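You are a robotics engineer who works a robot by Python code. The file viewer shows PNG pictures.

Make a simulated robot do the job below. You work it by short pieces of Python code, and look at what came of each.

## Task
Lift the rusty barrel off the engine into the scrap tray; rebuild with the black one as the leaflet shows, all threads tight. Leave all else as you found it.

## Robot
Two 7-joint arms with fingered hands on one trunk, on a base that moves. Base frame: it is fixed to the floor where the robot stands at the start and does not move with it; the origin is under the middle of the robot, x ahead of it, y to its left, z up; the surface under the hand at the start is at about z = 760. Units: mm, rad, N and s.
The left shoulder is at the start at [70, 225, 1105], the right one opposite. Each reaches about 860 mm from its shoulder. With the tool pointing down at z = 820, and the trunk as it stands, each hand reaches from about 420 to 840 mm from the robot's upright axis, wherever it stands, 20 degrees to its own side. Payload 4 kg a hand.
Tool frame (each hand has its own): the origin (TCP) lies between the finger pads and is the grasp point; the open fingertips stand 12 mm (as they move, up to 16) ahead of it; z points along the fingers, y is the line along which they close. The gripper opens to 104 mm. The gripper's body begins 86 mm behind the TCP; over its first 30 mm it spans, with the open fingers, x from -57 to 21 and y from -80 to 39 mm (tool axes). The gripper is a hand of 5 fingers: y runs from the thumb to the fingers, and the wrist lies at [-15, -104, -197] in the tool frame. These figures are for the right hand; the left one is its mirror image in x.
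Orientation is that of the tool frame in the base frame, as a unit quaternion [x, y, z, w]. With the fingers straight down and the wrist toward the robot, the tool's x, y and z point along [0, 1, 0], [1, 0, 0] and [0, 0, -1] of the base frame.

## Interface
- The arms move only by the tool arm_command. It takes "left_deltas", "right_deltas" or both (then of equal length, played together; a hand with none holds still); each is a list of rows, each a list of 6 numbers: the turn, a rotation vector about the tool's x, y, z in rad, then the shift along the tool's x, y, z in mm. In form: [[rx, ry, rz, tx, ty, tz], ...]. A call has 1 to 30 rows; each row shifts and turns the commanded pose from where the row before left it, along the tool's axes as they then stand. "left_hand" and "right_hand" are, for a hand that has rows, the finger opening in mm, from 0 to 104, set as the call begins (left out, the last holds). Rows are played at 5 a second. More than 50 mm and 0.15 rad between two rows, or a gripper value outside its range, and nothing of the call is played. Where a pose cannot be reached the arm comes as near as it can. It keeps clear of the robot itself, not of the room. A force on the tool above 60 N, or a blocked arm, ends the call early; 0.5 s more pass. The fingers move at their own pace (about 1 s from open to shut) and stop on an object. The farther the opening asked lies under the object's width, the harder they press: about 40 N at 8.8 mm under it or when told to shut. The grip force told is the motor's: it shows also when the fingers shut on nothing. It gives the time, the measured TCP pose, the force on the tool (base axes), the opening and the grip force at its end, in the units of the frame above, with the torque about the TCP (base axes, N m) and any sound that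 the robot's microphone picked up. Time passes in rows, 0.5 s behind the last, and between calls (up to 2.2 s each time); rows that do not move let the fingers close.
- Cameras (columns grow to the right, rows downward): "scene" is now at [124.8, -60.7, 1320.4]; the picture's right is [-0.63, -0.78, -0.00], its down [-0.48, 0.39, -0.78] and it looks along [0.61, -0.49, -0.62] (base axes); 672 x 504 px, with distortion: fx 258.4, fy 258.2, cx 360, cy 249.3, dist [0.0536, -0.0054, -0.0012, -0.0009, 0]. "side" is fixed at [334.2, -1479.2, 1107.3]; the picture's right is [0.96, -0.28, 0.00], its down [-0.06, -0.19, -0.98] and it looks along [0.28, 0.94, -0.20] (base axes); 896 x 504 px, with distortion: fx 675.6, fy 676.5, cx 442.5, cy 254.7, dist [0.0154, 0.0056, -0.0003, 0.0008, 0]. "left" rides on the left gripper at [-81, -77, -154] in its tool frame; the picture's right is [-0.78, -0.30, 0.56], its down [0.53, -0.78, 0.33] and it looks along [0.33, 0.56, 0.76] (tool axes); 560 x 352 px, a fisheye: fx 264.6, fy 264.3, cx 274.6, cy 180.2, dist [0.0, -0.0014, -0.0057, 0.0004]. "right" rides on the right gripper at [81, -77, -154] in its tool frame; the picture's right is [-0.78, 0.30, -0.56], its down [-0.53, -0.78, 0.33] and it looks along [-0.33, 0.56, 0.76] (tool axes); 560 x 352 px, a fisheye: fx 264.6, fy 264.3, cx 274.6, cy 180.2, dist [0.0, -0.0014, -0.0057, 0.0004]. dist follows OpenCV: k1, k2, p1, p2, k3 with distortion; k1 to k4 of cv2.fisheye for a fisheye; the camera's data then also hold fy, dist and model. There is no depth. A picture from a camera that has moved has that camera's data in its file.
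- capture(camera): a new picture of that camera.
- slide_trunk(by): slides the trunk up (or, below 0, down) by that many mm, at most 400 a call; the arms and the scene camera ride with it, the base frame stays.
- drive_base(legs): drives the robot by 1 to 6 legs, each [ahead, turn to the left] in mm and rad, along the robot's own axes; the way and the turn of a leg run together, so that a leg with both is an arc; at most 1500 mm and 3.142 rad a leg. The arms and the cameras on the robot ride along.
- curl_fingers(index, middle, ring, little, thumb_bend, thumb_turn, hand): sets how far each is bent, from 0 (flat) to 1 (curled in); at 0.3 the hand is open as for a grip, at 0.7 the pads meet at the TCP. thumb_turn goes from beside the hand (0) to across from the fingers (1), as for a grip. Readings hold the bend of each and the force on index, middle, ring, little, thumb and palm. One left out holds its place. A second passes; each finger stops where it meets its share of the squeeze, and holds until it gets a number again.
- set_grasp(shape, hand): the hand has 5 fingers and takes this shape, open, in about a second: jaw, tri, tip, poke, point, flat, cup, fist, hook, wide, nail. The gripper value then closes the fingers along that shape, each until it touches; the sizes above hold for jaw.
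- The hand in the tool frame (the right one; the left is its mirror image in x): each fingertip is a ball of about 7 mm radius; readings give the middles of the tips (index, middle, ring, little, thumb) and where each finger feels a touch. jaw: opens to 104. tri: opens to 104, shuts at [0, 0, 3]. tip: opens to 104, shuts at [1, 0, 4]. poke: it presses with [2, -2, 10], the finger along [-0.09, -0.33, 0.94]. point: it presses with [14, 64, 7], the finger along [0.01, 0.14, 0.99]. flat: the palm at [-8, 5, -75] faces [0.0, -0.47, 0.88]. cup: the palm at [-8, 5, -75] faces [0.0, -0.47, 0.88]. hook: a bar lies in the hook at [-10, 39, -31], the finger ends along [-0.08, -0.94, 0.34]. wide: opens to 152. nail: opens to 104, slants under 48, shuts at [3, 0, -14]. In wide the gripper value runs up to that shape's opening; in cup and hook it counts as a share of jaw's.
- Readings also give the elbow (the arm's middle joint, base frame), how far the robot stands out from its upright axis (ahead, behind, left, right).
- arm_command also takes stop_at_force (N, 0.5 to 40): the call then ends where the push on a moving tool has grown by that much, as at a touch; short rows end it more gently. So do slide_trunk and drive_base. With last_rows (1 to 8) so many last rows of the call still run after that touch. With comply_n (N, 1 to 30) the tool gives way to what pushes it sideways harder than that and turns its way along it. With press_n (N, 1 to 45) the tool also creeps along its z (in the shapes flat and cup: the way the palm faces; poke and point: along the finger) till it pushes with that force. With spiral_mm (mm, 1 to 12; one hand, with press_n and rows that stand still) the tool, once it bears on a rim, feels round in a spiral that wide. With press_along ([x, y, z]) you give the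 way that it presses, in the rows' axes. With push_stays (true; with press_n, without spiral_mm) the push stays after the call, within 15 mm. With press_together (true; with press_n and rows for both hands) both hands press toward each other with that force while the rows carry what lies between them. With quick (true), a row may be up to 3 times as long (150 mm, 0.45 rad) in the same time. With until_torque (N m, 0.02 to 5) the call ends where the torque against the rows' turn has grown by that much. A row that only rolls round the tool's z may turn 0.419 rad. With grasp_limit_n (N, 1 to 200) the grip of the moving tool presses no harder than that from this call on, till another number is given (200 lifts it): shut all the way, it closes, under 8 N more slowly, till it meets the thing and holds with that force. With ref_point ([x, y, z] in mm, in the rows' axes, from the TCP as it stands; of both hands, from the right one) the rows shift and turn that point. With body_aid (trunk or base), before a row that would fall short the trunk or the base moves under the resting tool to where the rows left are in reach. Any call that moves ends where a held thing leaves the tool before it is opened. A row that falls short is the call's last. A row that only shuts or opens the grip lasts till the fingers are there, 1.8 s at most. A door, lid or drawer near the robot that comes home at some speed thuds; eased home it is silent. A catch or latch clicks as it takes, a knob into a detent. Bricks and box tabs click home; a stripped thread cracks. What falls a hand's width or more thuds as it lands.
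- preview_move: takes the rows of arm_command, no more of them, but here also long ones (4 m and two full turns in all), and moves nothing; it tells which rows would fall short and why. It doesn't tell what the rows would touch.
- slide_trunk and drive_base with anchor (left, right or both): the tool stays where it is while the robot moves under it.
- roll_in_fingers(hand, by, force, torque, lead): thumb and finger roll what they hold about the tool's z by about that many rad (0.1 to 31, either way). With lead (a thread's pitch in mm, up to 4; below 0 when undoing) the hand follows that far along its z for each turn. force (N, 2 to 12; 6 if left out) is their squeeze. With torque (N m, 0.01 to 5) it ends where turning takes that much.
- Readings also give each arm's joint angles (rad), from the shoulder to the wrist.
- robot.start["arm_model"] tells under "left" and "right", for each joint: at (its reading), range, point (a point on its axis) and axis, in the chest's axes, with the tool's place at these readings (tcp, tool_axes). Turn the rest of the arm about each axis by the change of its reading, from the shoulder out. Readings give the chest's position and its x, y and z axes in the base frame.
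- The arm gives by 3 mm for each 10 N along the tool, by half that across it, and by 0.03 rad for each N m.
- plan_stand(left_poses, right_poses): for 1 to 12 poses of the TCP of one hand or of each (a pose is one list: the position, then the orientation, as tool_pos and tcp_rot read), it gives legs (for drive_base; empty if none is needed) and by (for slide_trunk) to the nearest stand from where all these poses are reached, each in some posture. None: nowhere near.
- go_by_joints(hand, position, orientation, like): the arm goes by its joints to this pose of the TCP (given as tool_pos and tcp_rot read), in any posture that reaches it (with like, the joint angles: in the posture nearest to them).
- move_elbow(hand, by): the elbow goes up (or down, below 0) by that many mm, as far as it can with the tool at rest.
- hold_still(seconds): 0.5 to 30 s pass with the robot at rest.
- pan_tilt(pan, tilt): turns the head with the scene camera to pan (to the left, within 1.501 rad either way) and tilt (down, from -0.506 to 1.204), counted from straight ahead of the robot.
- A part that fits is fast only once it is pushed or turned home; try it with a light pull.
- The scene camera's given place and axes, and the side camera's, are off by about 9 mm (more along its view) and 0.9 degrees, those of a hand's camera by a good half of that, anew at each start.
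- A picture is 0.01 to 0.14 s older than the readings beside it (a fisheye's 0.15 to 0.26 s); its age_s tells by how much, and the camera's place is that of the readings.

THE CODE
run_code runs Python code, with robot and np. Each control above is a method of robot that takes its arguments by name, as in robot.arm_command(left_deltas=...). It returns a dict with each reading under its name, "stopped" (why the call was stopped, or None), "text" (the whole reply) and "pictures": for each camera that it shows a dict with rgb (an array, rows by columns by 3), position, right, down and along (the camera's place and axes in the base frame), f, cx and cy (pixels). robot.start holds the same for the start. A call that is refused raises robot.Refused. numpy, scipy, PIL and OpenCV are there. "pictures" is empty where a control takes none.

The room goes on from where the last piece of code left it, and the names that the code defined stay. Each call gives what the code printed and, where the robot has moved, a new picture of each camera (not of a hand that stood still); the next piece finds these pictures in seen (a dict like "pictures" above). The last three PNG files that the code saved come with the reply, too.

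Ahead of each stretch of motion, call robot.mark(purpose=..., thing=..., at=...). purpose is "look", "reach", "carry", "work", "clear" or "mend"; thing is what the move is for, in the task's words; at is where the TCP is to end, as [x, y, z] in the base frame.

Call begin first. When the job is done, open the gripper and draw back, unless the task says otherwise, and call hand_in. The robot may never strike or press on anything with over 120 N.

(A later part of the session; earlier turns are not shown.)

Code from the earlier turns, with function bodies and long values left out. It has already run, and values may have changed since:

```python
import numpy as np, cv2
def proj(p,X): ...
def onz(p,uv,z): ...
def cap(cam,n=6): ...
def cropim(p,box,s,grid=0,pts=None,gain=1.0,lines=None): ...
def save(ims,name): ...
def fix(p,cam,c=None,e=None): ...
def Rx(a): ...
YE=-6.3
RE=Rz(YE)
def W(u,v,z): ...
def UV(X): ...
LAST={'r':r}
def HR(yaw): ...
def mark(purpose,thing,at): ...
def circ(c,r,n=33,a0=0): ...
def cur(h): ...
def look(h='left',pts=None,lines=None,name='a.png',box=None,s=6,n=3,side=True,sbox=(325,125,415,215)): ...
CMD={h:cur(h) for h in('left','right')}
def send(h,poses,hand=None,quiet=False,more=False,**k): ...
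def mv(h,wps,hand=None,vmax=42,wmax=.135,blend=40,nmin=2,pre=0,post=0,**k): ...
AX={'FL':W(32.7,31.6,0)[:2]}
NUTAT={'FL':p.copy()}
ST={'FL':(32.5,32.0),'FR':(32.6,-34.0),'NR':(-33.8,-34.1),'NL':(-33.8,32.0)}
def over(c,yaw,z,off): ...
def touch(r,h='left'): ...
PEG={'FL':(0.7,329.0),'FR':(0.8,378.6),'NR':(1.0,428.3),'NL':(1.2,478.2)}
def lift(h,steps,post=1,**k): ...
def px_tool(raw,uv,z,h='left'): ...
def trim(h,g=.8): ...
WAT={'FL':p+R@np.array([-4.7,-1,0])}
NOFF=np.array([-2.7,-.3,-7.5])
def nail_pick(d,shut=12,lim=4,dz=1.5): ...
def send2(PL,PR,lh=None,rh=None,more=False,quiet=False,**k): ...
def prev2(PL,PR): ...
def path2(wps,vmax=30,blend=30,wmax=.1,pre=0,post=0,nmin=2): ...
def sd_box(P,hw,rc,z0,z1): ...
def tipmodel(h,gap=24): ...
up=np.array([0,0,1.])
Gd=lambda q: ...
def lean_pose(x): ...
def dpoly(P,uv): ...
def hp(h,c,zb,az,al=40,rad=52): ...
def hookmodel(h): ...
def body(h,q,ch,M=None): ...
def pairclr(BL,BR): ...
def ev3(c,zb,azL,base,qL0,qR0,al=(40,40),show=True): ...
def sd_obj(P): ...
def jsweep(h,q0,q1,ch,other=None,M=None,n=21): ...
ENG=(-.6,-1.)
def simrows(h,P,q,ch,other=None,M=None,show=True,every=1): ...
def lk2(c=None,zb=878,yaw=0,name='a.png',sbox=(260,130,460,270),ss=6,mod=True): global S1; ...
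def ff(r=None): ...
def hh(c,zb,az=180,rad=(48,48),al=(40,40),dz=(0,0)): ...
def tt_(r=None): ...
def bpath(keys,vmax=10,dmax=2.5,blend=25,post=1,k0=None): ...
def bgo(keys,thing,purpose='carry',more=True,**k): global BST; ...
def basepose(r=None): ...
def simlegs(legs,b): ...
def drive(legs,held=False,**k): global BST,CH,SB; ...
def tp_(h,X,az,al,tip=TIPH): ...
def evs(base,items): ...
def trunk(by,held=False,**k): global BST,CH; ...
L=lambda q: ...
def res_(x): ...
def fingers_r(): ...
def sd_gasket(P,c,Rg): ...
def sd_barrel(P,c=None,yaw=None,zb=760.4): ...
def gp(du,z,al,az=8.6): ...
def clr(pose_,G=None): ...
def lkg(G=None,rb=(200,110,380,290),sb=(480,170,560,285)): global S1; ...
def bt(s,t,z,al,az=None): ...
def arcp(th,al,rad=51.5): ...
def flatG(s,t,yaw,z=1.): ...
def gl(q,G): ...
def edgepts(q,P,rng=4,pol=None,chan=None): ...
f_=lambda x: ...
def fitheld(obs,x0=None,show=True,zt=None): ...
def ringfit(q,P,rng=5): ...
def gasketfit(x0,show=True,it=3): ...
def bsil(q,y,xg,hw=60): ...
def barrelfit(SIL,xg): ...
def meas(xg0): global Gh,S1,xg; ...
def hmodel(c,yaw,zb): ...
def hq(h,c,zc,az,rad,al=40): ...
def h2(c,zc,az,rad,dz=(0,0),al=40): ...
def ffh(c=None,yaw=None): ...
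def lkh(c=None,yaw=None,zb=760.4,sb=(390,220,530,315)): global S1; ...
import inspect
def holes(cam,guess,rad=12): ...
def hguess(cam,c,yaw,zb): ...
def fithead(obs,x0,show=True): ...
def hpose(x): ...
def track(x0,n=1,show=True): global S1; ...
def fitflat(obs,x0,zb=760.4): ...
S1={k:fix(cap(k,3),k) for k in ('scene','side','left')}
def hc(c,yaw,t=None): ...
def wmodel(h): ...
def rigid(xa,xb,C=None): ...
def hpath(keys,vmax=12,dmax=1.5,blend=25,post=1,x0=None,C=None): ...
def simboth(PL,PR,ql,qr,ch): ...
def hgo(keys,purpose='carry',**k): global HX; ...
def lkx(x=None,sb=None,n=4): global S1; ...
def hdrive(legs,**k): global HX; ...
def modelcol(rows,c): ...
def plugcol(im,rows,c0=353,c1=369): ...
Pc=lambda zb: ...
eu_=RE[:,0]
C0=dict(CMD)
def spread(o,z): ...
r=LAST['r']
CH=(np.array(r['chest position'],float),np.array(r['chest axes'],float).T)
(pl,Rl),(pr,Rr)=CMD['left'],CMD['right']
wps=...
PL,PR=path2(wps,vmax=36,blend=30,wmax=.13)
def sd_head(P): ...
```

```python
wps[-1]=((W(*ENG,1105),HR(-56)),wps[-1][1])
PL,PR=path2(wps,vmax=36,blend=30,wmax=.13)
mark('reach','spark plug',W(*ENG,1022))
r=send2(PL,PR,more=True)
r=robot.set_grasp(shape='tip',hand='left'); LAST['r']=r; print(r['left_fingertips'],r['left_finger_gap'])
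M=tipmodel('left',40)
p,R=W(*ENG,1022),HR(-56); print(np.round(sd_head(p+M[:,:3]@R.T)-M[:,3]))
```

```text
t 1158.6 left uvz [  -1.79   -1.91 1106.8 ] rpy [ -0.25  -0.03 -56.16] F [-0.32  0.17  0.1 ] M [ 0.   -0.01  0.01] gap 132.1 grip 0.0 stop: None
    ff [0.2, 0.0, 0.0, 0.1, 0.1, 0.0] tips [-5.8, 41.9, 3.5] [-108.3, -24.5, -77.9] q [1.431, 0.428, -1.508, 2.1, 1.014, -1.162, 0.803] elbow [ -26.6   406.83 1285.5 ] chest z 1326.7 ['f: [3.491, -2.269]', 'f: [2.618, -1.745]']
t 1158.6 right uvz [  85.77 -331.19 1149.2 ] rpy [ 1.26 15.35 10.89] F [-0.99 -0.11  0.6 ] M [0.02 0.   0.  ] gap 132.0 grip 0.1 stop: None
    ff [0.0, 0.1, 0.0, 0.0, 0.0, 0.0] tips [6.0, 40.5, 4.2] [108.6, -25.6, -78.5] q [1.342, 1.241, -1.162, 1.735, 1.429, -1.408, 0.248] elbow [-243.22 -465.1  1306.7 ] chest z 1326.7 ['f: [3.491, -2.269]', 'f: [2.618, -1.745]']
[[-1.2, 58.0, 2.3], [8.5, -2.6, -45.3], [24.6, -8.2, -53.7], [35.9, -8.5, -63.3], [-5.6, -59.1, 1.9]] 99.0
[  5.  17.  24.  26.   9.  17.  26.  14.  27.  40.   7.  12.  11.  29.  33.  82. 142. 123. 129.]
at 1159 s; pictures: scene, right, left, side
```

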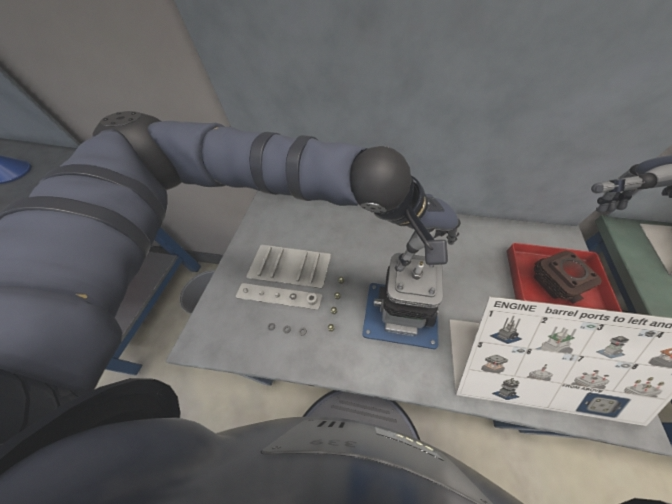

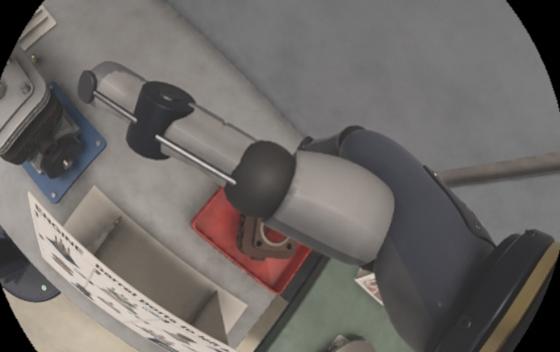

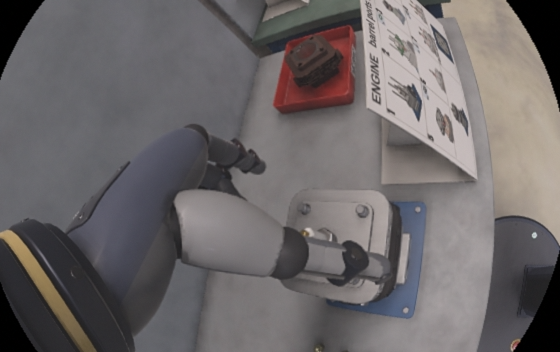

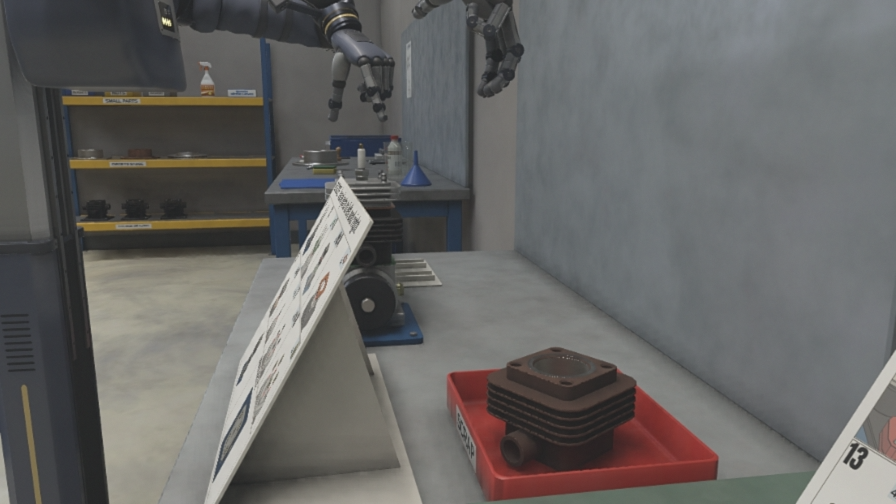

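```python
r=robot.set_grasp(shape='tri',hand='left'); LAST['r']=r
trim('left',.7)
PC=W(ENG[0]+.6,ENG[1]-.6,0)[:2]
mark('reach','spark plug',np.r_[PC,1022])
r=mv('left',[(np.r_[PC,1050],HR(-56)),(np.r_[PC,1022],HR(-56))],hand=36,vmax=18,post=1,more=True)
q=look(side=True,box=(215,150,345,270),sbox=(320,105,420,205))
print(r['left_fingertips'],r['left_finger forces'])
```

```text
t 1162.5 left uvz [   0.47   -2.37 1021.4 ] rpy [ -0.18   0.19 -56.29] F [-0.39 -0.14 -0.6 ] M [-0.01  0.01  0.01] gap 35.0 grip 0.1 stop: None
    ff [0.0, 0.0, 0.0, 0.0, 0.1, 0.0] tips [-9.2, 24.6, 3.6] [-0.6, -26.3, 2.0] q [1.281, 0.422, -1.634, 2.028, 0.806, -1.044, 0.81] elbow [ -39.34  402.91 1239.2 ] chest z 1327.7 ['f: [3.491, -2.269]']
[[-9.2, 24.6, 3.6], [9.4, 24.4, 3.6], [24.7, -6.7, -54.9], [35.1, -7.8, -62.4], [-0.6, -26.3, 2.0]] [0.0, 0.0, 0.0, 0.0, 0.1, 0.0]
at 1162 s; pictures: scene, left, side, a.png
```

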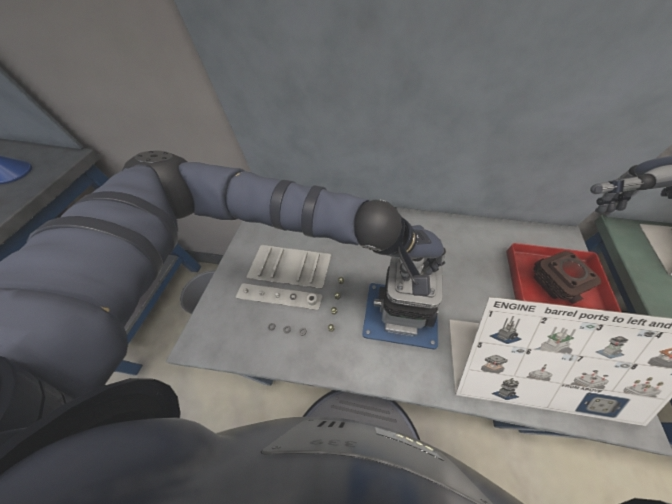

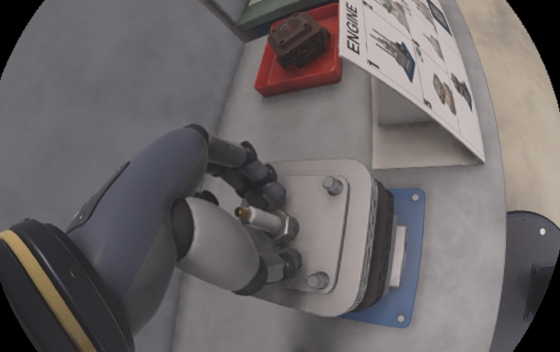

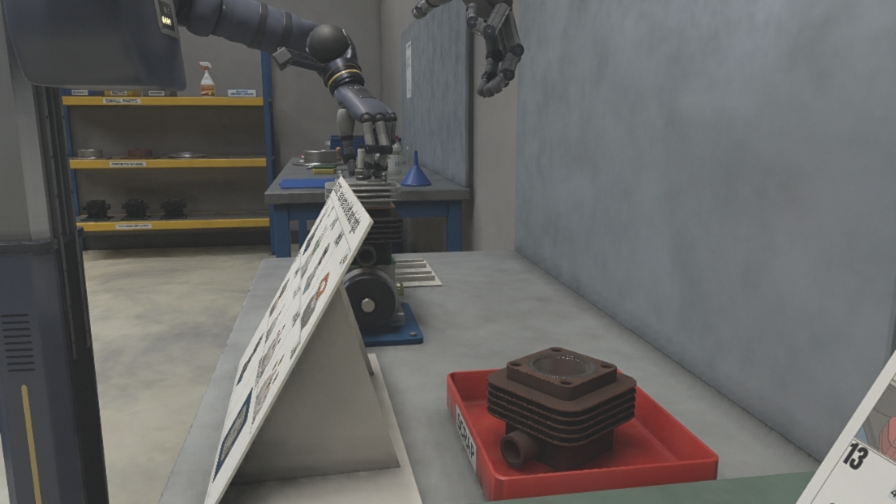

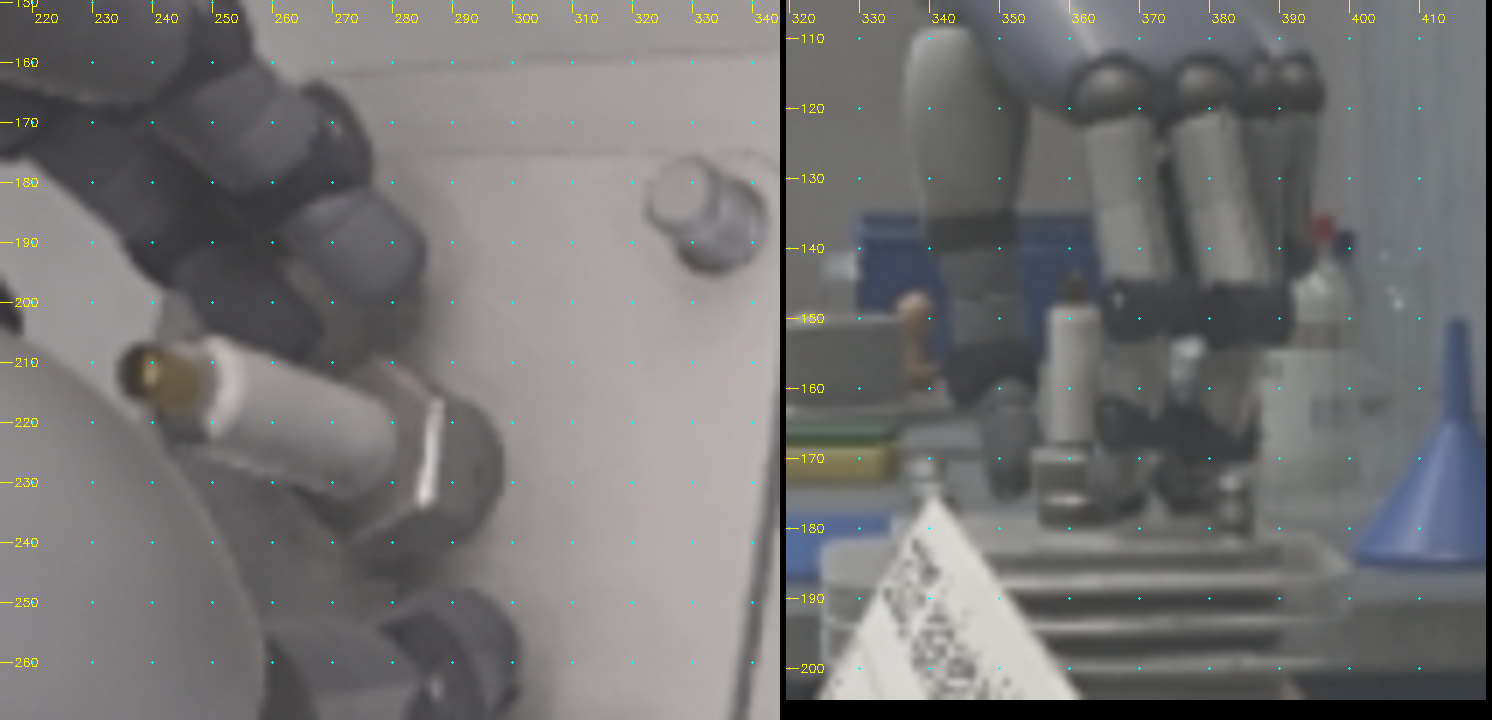

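```python
q0=q
mark('work','spark plug',np.r_[PC,1022])
r=send('left',[CMD['left']],0,grasp_limit_n=18,more=True); print(r['left_fingertips'],touch(r))
r=send('left',[(np.r_[PC,1022],HR(-56-3.*(i+1))) for i in range(8)],until_torque=.3,more=True); print(r['left_fingertips'],touch(r))
q=look(side=True,box=(215,150,345,270),sbox=(320,105,420,205))
```

```text
t 1164.0 left uvz [  -0.42   -1.56 1020.4 ] rpy [ -0.18   0.19 -56.16] F [0.1  0.92 0.2 ] M [-0.03 -0.03  0.01] gap 15.3 grip 17.8 stop: None
    ff [8.5, 6.6, 0.0, 0.0, 15.8, 0.0] tips [-8.1, 15.0, 4.2] [-0.8, -15.5, 2.1] q [1.281, 0.424, -1.634, 2.028, 0.805, -1.044, 0.812] elbow [ -39.34  402.91 1239.2 ] chest z 1327.7 ['f: [3.491, -2.269]']
[[-8.1, 15.0, 4.2], [10.2, 12.3, 2.8], [26.4, -7.0, -59.5], [35.8, -8.3, -66.1], [-0.8, -15.5, 2.1]] ['left_touch: [[-8.2, 10.9, 3.3], [6.0, 9.2, 2.8], -, -, [-1.3, -9.5, 3.3]]']
t 1166.5 left uvz [   0.58   -0.64 1021.3 ] rpy [ -0.13  -0.1  -79.46] F [ 2.29  1.16 -0.1 ] M [0.03 0.   0.27] gap 13.5 grip 18.0 stop: None
    ff [9.8, 18.6, 0.0, 0.1, 19.5, 0.0] tips [-9.0, 15.1, 4.0] [-5.2, -13.9, 2.6] q [1.356, 0.449, -1.681, 1.92, 1.196, -0.813, 0.204] elbow [ -33.58  413.61 1261.9 ] chest z 1326.8 ['f: [3.142, -2.618]']
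[[-9.0, 15.1, 4.0], [10.5, 10.5, 3.8], [25.2, -4.2, -66.2], [37.2, -5.5, -71.1], [-5.2, -13.9, 2.6]] ['left_touch: [[-5.9, 11.9, 4.0], [7.0, 8.8, 3.4], -, -, [-2.2, -9.9, 2.2]]']
at 1166 s; pictures: scene, left, side, a.png
```

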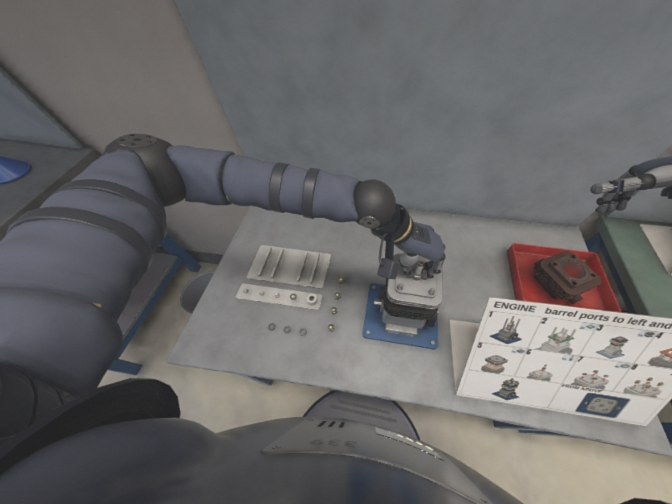

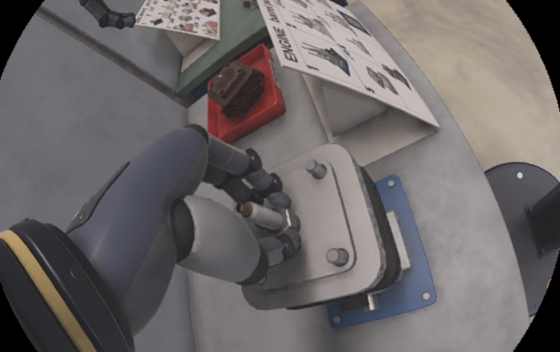

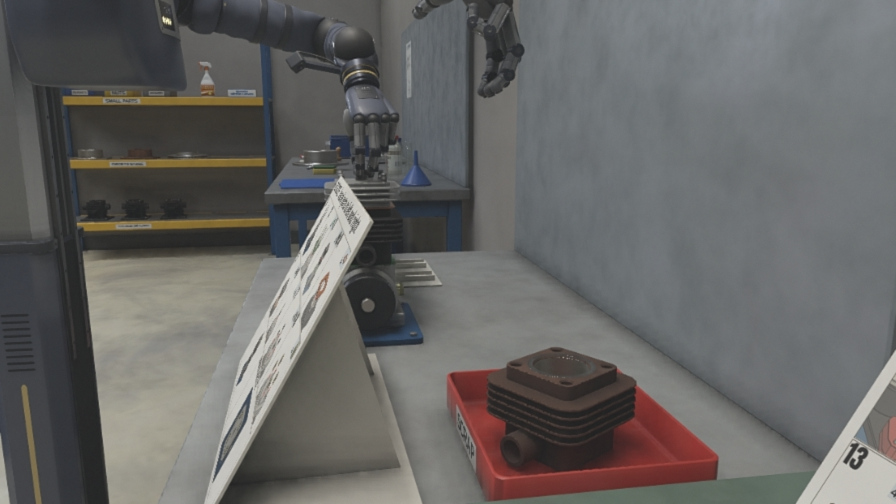

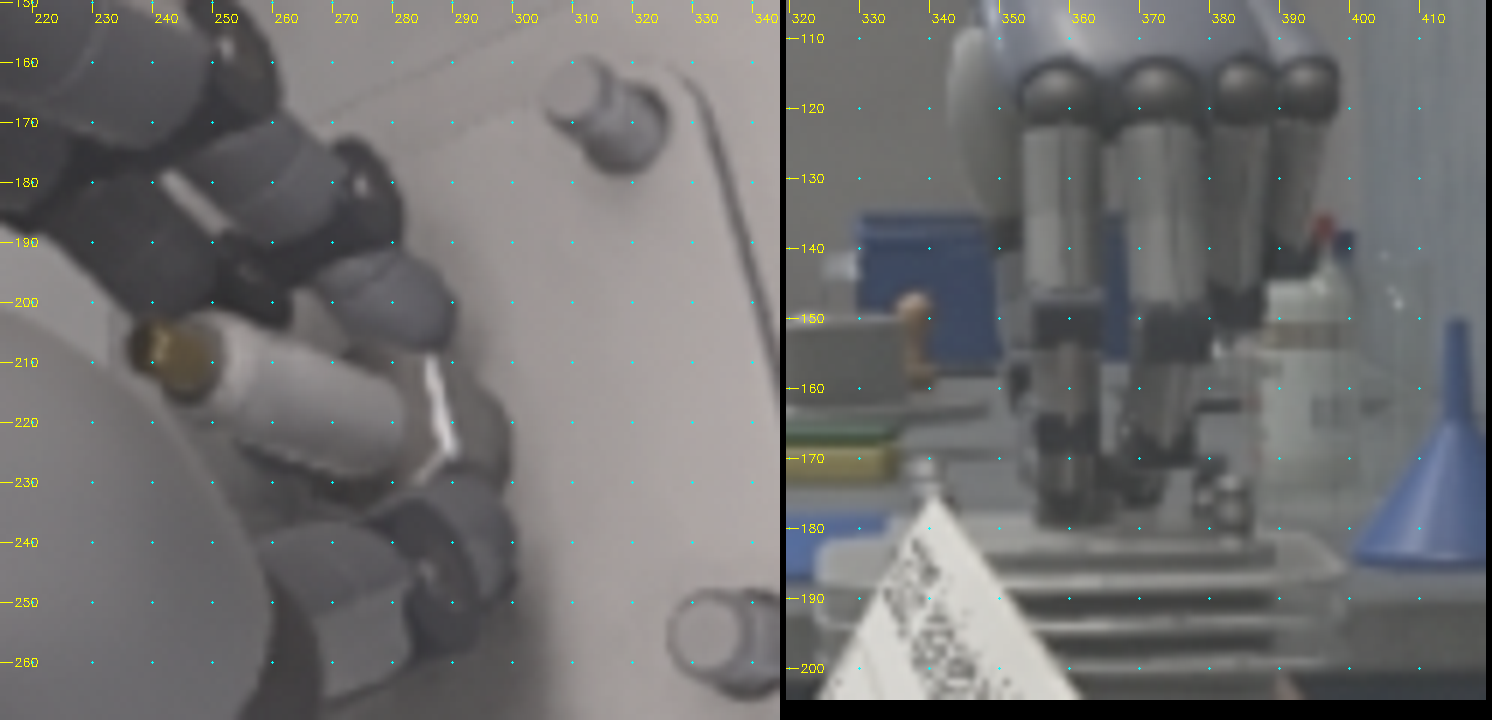

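```python
for qq,pts,hp_ in ((q0,[(287.5,216.5),(285.3,233)],[(327.8,181.7),(318.5,279)]),(q,[(286.3,209),(289.8,225.5)],None)):
    X=np.array([UV(onz(qq,p,1025))[:2] for p in pts]); d=X[1]-X[0]; print(np.round(X,1).tolist(),np.degrees(np.arctan2(d[1],d[0])))
for k in ('R3','R4','R5','R6','R7'):
    v=globals()[k]; print(k,v['time_s'],v['left_moment'],v['left_finger_gap'],v['left_gripper_force'],v['left_shape'],v['left_fingertips'][0],v['left_fingertips'][4],np.round(UV(np.array(v['left_tool_pos'])),1))
```

```text
[[-9.8, -8.1], [-10.3, 3.2]] 92.57681008889539
[[-11.6, -7.4], [-11.8, 4.7]] 90.98762087092457
R3 308.8 [0.0, 0.0, 0.0] 30.2 0.1 tip [0.6, 22.0, 4.1] [-0.1, -23.4, 3.7] [  31.2  -34.2 1050.4]
R4 385.8 [-0.01, 0.01, 0.0] 13.4 12.2 tip [-1.0, 11.9, 4.7] [-0.2, -12.9, 1.9] [  31.5  -36.  1033.2]
R5 398.6 [-0.02, -0.03, -0.03] 28.4 0.0 tip [-0.6, 22.3, 4.0] [0.5, -22.7, 3.2] [ -32.3   32.3 1050.9]
R6 508.1 [0.02, -0.02, -0.01] 14.3 11.6 tip [-1.5, 13.0, 4.2] [-1.1, -13.3, 2.6] [ -35.2   31.9 1030. ]
R7 513.7 [-0.01, -0.02, 0.0] 14.2 12.3 tip [-1.5, 13.0, 4.2] [-1.1, -13.3, 2.6] [ 78.1 195.2 772.2]
at 1166 s; pictures: none, as the robot has not moved
```

```python
p,R=CMD['left']; mark('clear','spark plug',np.r_[PC,1100])
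r=send('left',[(p,HR(-74)),(p,HR(-72))],36,quiet=True)
r=mv('left',[(np.r_[PC,1085],HR(-66)),(W(-20,90,1100),HR(-55))],vmax=36,blend=20)
r=robot.set_grasp(shape='nail',hand='left'); LAST['r']=r
NOFF=np.array(NOFF,float)
WP=[np.array(x) for x in ((-95,275),(-95,321),(-94,365))]
print([np.round(UV(WAT[k]),1) for k in WAT])
tg=over(W(*WP[0],0),-45,761,NOFF)
mark('reach','washer',tg[0])
r=mv('left',[(W(-70,225,1030),HR(-48)),(np.r_[tg[0][:2],860],tg[1]),tg],hand=24,blend=60,vmax=40,post=2,more=True)
def wlook(c,zt,name='a.png',n=4,box=(235,185,315,255),extra=()):
    global RAW,QL_
    RAW=cap('left',n); QL_=fix(RAW,'left')
    L=[proj(QL_,circ(np.r_[c[:2],zt],rr,25)) for rr in (10.3,5.7)]+[proj(QL_,l) for l in extra]
    save([cropim(QL_,box,11,10,None,1.3),cropim(QL_,box,11,10,None,1.3,L)],name)
wlook(W(*WP[0],0),763.1)
```

```text
t 1170.0 left uvz [ -20.96   92.45 1099.3 ] rpy [ -0.11   0.04 -54.99] F [1.19 0.13 0.3 ] M [-0.02 -0.    0.01] gap 36.9 grip 0.1 stop: None
[array([-94.1, 274.8, 754.1]), array([  0.9, 328.8, 774. ]), array([-95.6, 319.1, 755.3]), array([-94.4, 365.7, 754.4])]
t 1174.6 left uvz [-94.52 278.51 761.5 ] rpy [ -0.11   0.31 -45.53] F [-0.72 -0.78  0.4 ] M [0.01 0.02 0.  ] gap 24.9 grip 0.1 stop: None
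    ff [0.0, 0.0, 0.0, 0.1, 0.0, 0.0] tips [-2.3, 18.7, -14.1] [-2.1, -20.0, -15.1] q [0.546, 1.068, -1.688, 1.868, -0.192, -0.382, 1.134] elbow [-238.53  574.09 1173.3 ] chest z 1327.1 ['f: [4.887, -2.967]']
at 1175 s; pictures: scene, left, side, a.png
```

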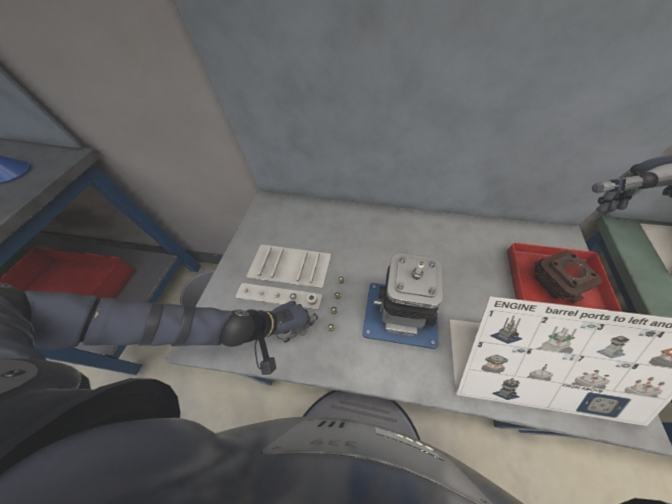

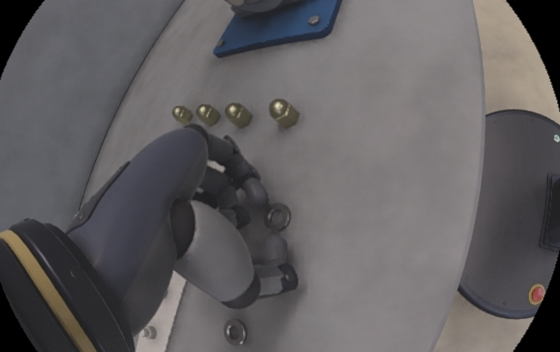

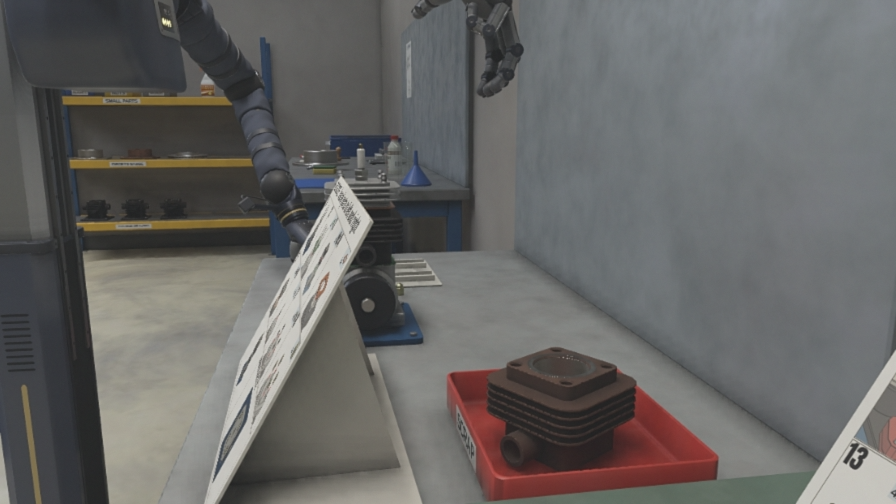

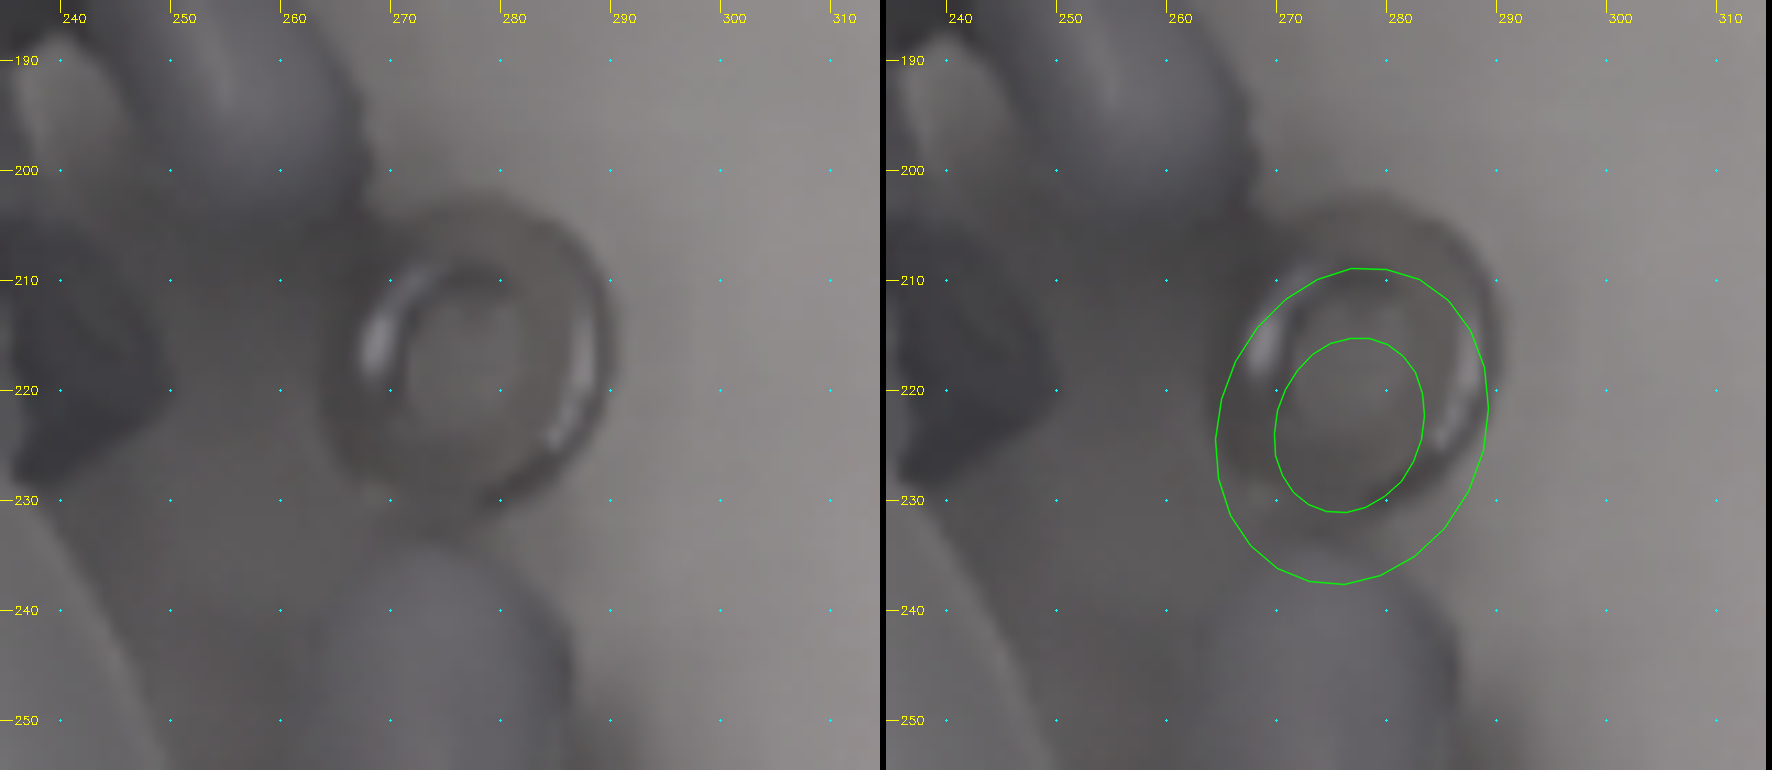

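```python
def woff(uv,zt):
    zt_=cur('left')[0][2]-zt; X=px_tool(RAW,uv,zt_); print('tool',np.round(X,1),'world',np.round(UV(onz(QL_,uv,zt)),1)); return X
X=woff((276.2,216.3),763.1); d=X[:2]-NOFF[:2]; print(d)
print(np.round(UV(onz(QL_,(234,331),763.1)),1))
```

```text
tool [-3.4  4.6 -0.9] world [-92.8 270.5 763.1]
[-0.66  4.92]
[-91.6 362.7 763.1]
at 1175 s; pictures: none, as the robot has not moved
```

```python
trim('left',1.)
p,R=CMD['left']; mark('reach','washer',p+R@np.r_[d,8.5])
r=send('left',[(p+R@np.r_[d*.6,1],R),(p+R@np.r_[d,3.5],R)],quiet=True)
r=nail_pick(np.zeros(2))
mark('carry','washer',CMD['left'][0]+33*up)
r=lift('left',[3,6,8,8,8],post=2,more=True); print(touch(r))
p,R=cur('left'); wlook(p+R@np.array([-3,-.5,0]),p[2]+9.5)
```

```text
t 1176.5 left uvz [-93.07 273.54 753.6 ] rpy [ -0.11   0.31 -45.53] F [ 0.56 -0.54  0.7 ] M [-0.01  0.01 -0.01] gap 24.9 grip 0.1 stop: None
[0.4, 0.0, 0.0, 0.0, 0.0, 0.1] ['left_touch: [[-5.8, 15.1, -7.3], -, -, -, -]']
t 1177.4 left uvz [-92.11 273.04 753.7 ] rpy [ -0.26   0.25 -45.53] F [ 1.73 -0.21  3.  ] M [-0.04 -0.02  0.  ] gap 24.5 grip 0.0 stop: None
['left_touch: [[-5.3, 14.6, -6.7], -, -, -, -]']
t 1178.8 left uvz [-92.21 273.03 753.4 ] rpy [ -0.11   0.31 -45.53] F [-1.19  0.77  3.4 ] M [ 0.02  0.   -0.01] gap 16.5 grip 3.8 stop: None
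[3.9, 0.1, 0.1, 0.1, 4.9, 0.1] ['left_touch: [[-3.0, 10.1, -10.2], -, -, -, [-3.2, -11.1, -9.5]]']
t 1180.5 left uvz [-91.98 273.66 784.9 ] rpy [ -0.11   0.31 -45.53] F [ 0.11 -0.09  0.  ] M [ 0.   -0.01  0.  ] gap 14.5 grip 3.6 stop: None
    ff [3.7, 0.1, 0.2, 0.0, 3.6, 0.0] tips [-2.8, 13.3, -13.0] [-3.6, -16.2, -14.9] q [0.602, 1.101, -1.714, 1.943, -0.112, -0.419, 1.079] elbow [-229.72  579.08 1186.4 ] chest z 1327.1 ['f: [4.887, -2.793]']
['left_touch: [[-1.8, 9.6, -8.4], -, -, -, [-1.9, -11.0, -6.5]]']
at 1180 s; pictures: scene, left, side, a.png
```

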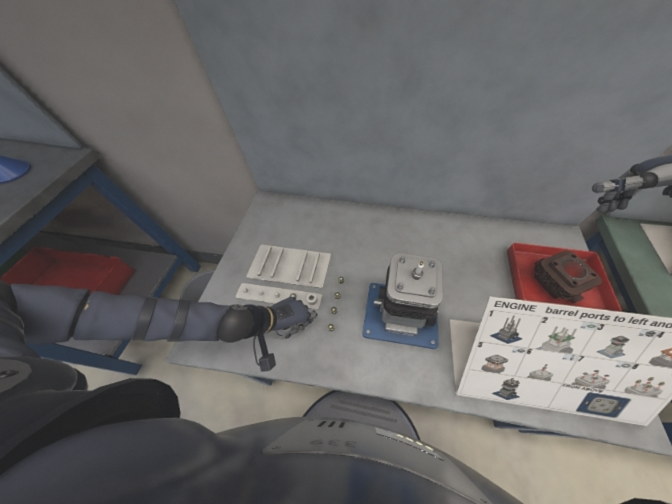

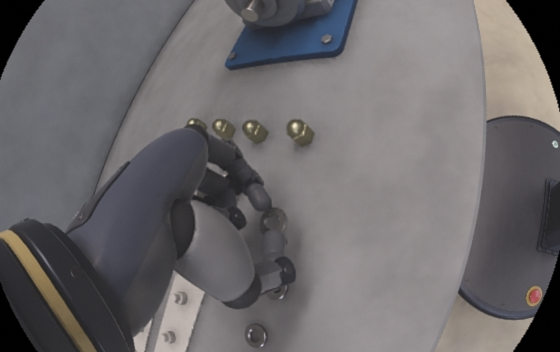

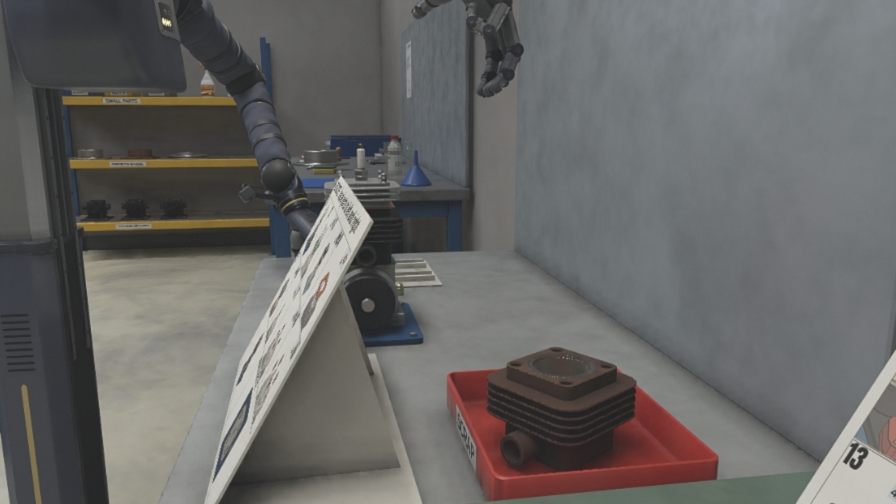

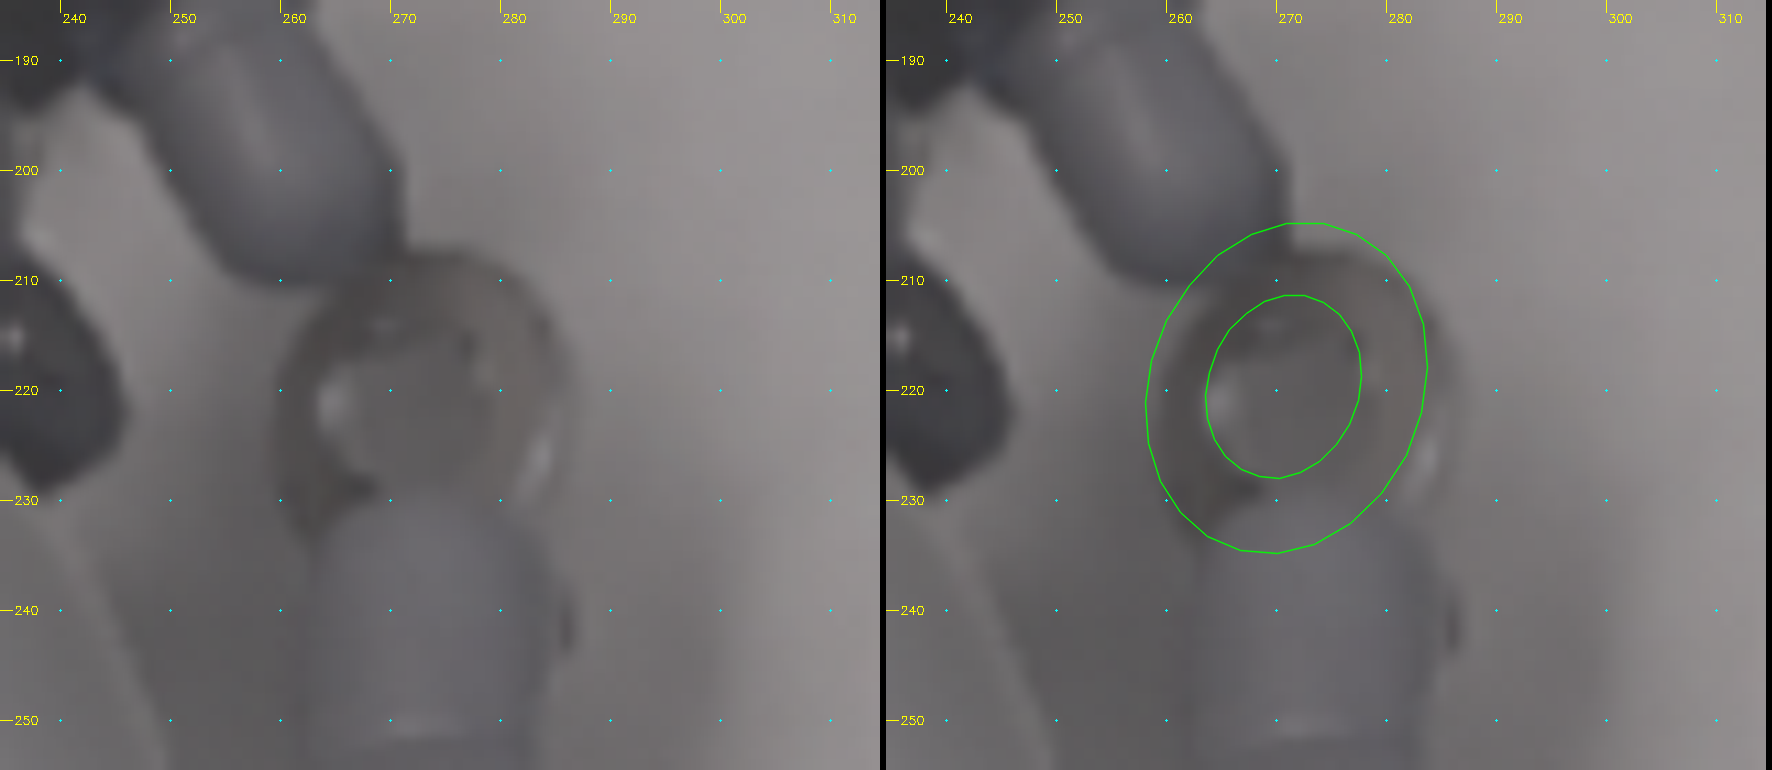

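```python
WO=px_tool(RAW,(271.5,221.8),-8.8); print(WO)
WO=np.r_[WO[:2],-7.5]
WR={'FL':HR(-45),'FR':HR(-135),'NR':HR(-88)@Rx(-4),'NL':HR(-178)@Rx(-4)}
def wover(k,zw,off): 
    R=WR[k]; return W(*ST[k],zw)-R@off,R
def slook(k,n=5,box=(245,195,305,250)):
    global RAW,QL_,SD_
    RAW=cap('left',n); QL_=fix(RAW,'left'); SD_=fix(cap('side',n),'side')
    L=[proj(QL_,circ(W(*ST[k],z),rr,25)) for z,rr in ((1019.5,4.2),(1005.8,6))]
    save([cropim(QL_,box,11,10,None,1.4),cropim(QL_,box,11,10,None,1.4,L),cropim(SD_,(330,150,400,205),8,10,None,1.4)],'a.png')
p,R=CMD['left']; tg=wover('FL',1024.5,WO); print(UV(tg[0]))
mark('carry','washer',tg[0])
r=mv('left',[(np.r_[p[:2],900],R),(W(0,150,1060),HR(-45)),(np.r_[tg[0][:2],1055],tg[1]),tg],vmax=36,blend=45,post=3,more=True); print(touch(r)); slook('FL')
```

```text
[-2.59 -1.28 -8.8 ]
[  35.24   32.93 1017.  ]
t 1184.3 left uvz [  35.     30.22 1015.8 ] rpy [ -0.05  -0.1  -45.05] F [-0.09 -0.11  0.  ] M [-0.01 -0.01 -0.01] gap 14.4 grip 4.1 stop: None
    ff [3.4, 0.0, 0.1, 0.0, 3.3, 0.0] tips [-2.8, 13.3, -13.0] [-3.6, -16.2, -14.9] q [1.283, 0.492, -1.628, 2.019, 0.745, -1.084, 0.942] elbow [ -46.01  421.39 1239.7 ] chest z 1325.1 ['f: [3.665, -2.094]']
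['left_touch: [[-1.3, 10.2, -7.5], -, -, -, [-1.1, -10.5, -6.9]]']
at 1184 s; pictures: scene, left, side, a.png
```

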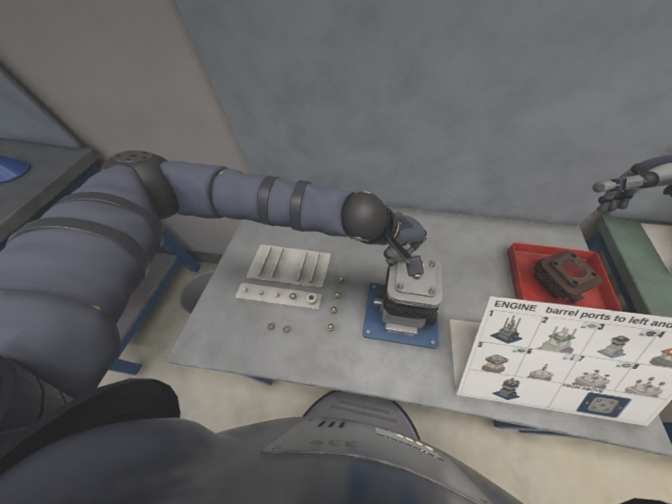

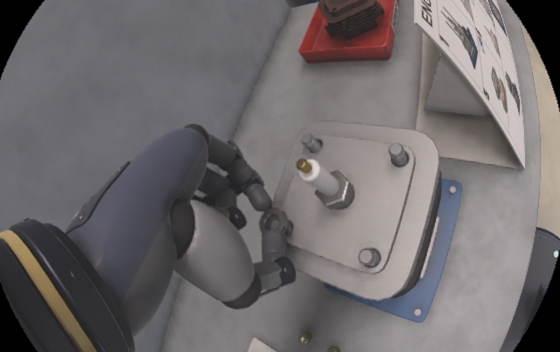

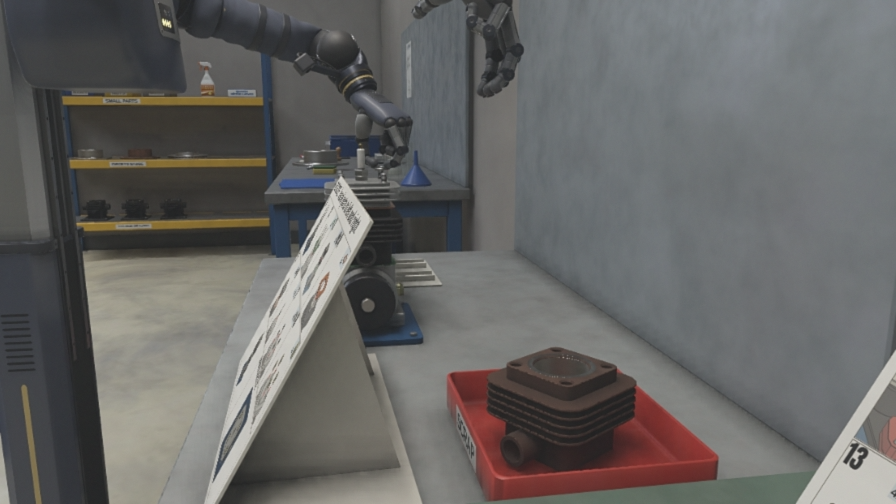

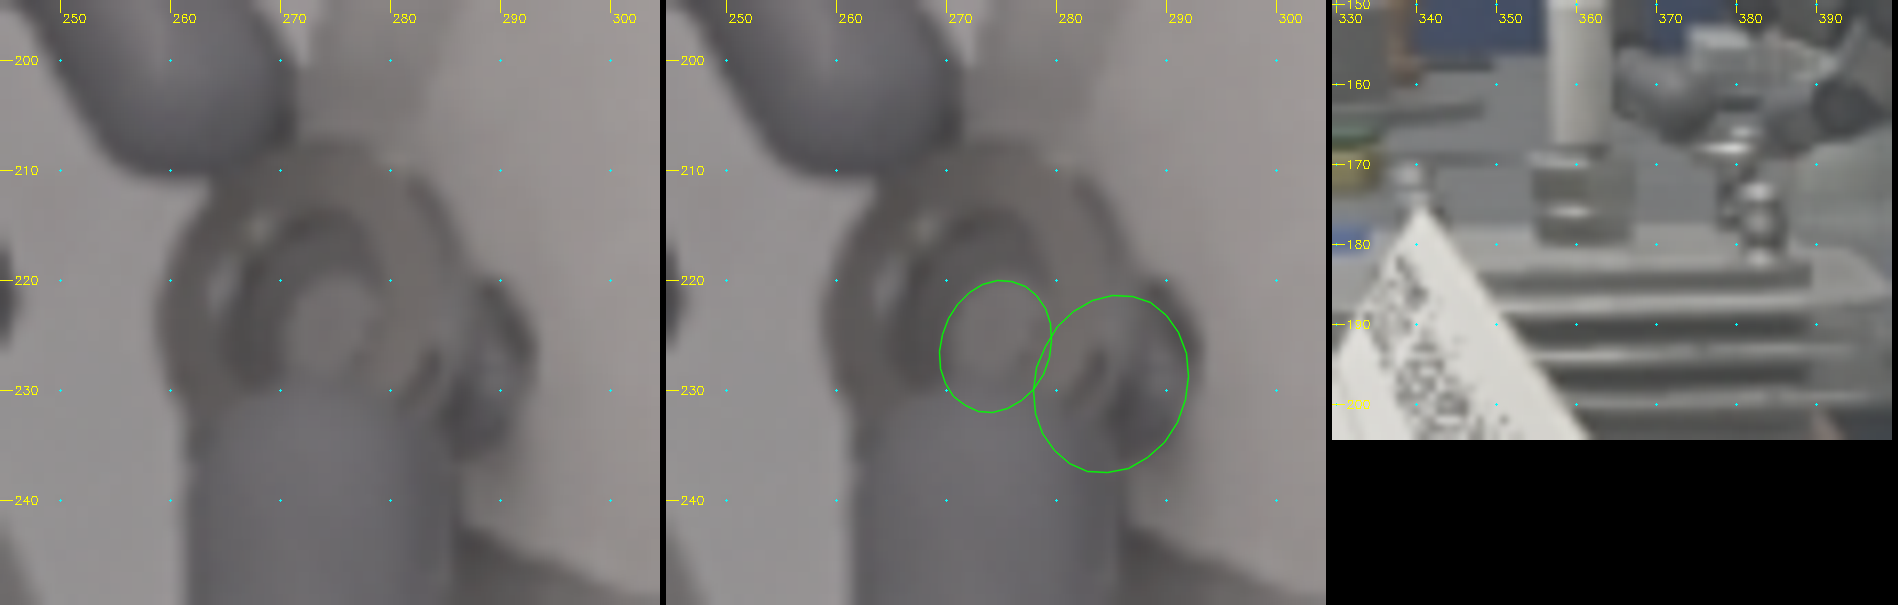

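```python
def soff(wuv,suv,zw):
    a=onz(QL_,wuv,zw); b=onz(QL_,suv,1019.5); d=b-a; d[2]=0; print('washer',np.round(UV(a),1),'stud',np.round(UV(b),1),'shift',np.round(RE.T@d,2),'tcp',np.round(UV(cur('left')[0]),1)); return d
for zw in (1024,1025): d=soff((271.5,221.6),(275.2,225.4),zw)
```

```text
washer [  32.7   29.8 1024. ] stud [  32.    31.4 1019.5] shift [-0.71  1.63  0.  ] tcp [  34.9   30.4 1015.9]
washer [  32.    29.8 1025. ] stud [  32.    31.4 1019.5] shift [0.03 1.63 0.  ] tcp [  34.9   30.4 1015.9]
at 1184 s; pictures: none, as the robot has not moved
```

```python
def wdown(d,dz=8,k='FL'):
    p,R=CMD['left']; mark('carry','washer',p+d-dz*up)
    ps=[(p+d*.7,R),(p+d-1*up,R)]+[(p+d-z*up,R) for z in np.linspace(2.5,dz,4)]; ps+=[ps[-1]]*2
    r=send('left',ps,stop_at_force=2.0); print(r['left_finger forces'],touch(r),r.get('left_mean force')); slook(k); return r
r=wdown(RE@np.array([-.4,1.7,0]))
```

```text
t 1186.2 left uvz [  37.03   33.76 1010.5 ] rpy [ -0.05  -0.1  -45.05] F [-0.7  -0.08  1.6 ] M [0.01 0.01 0.02] gap 14.4 grip 3.0 stop: stopped in row 7 (left hand): the force on the tool changed by as much as was asked; the commanded pose now li
[3.6, 0.0, 0.0, 0.1, 3.8, 0.0] ['left_touch: [[-3.9, 10.4, -7.6], -, -, -, [-2.3, -11.1, -7.8]]'] None
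at 1186 s; pictures: scene, left, side, a.png
```

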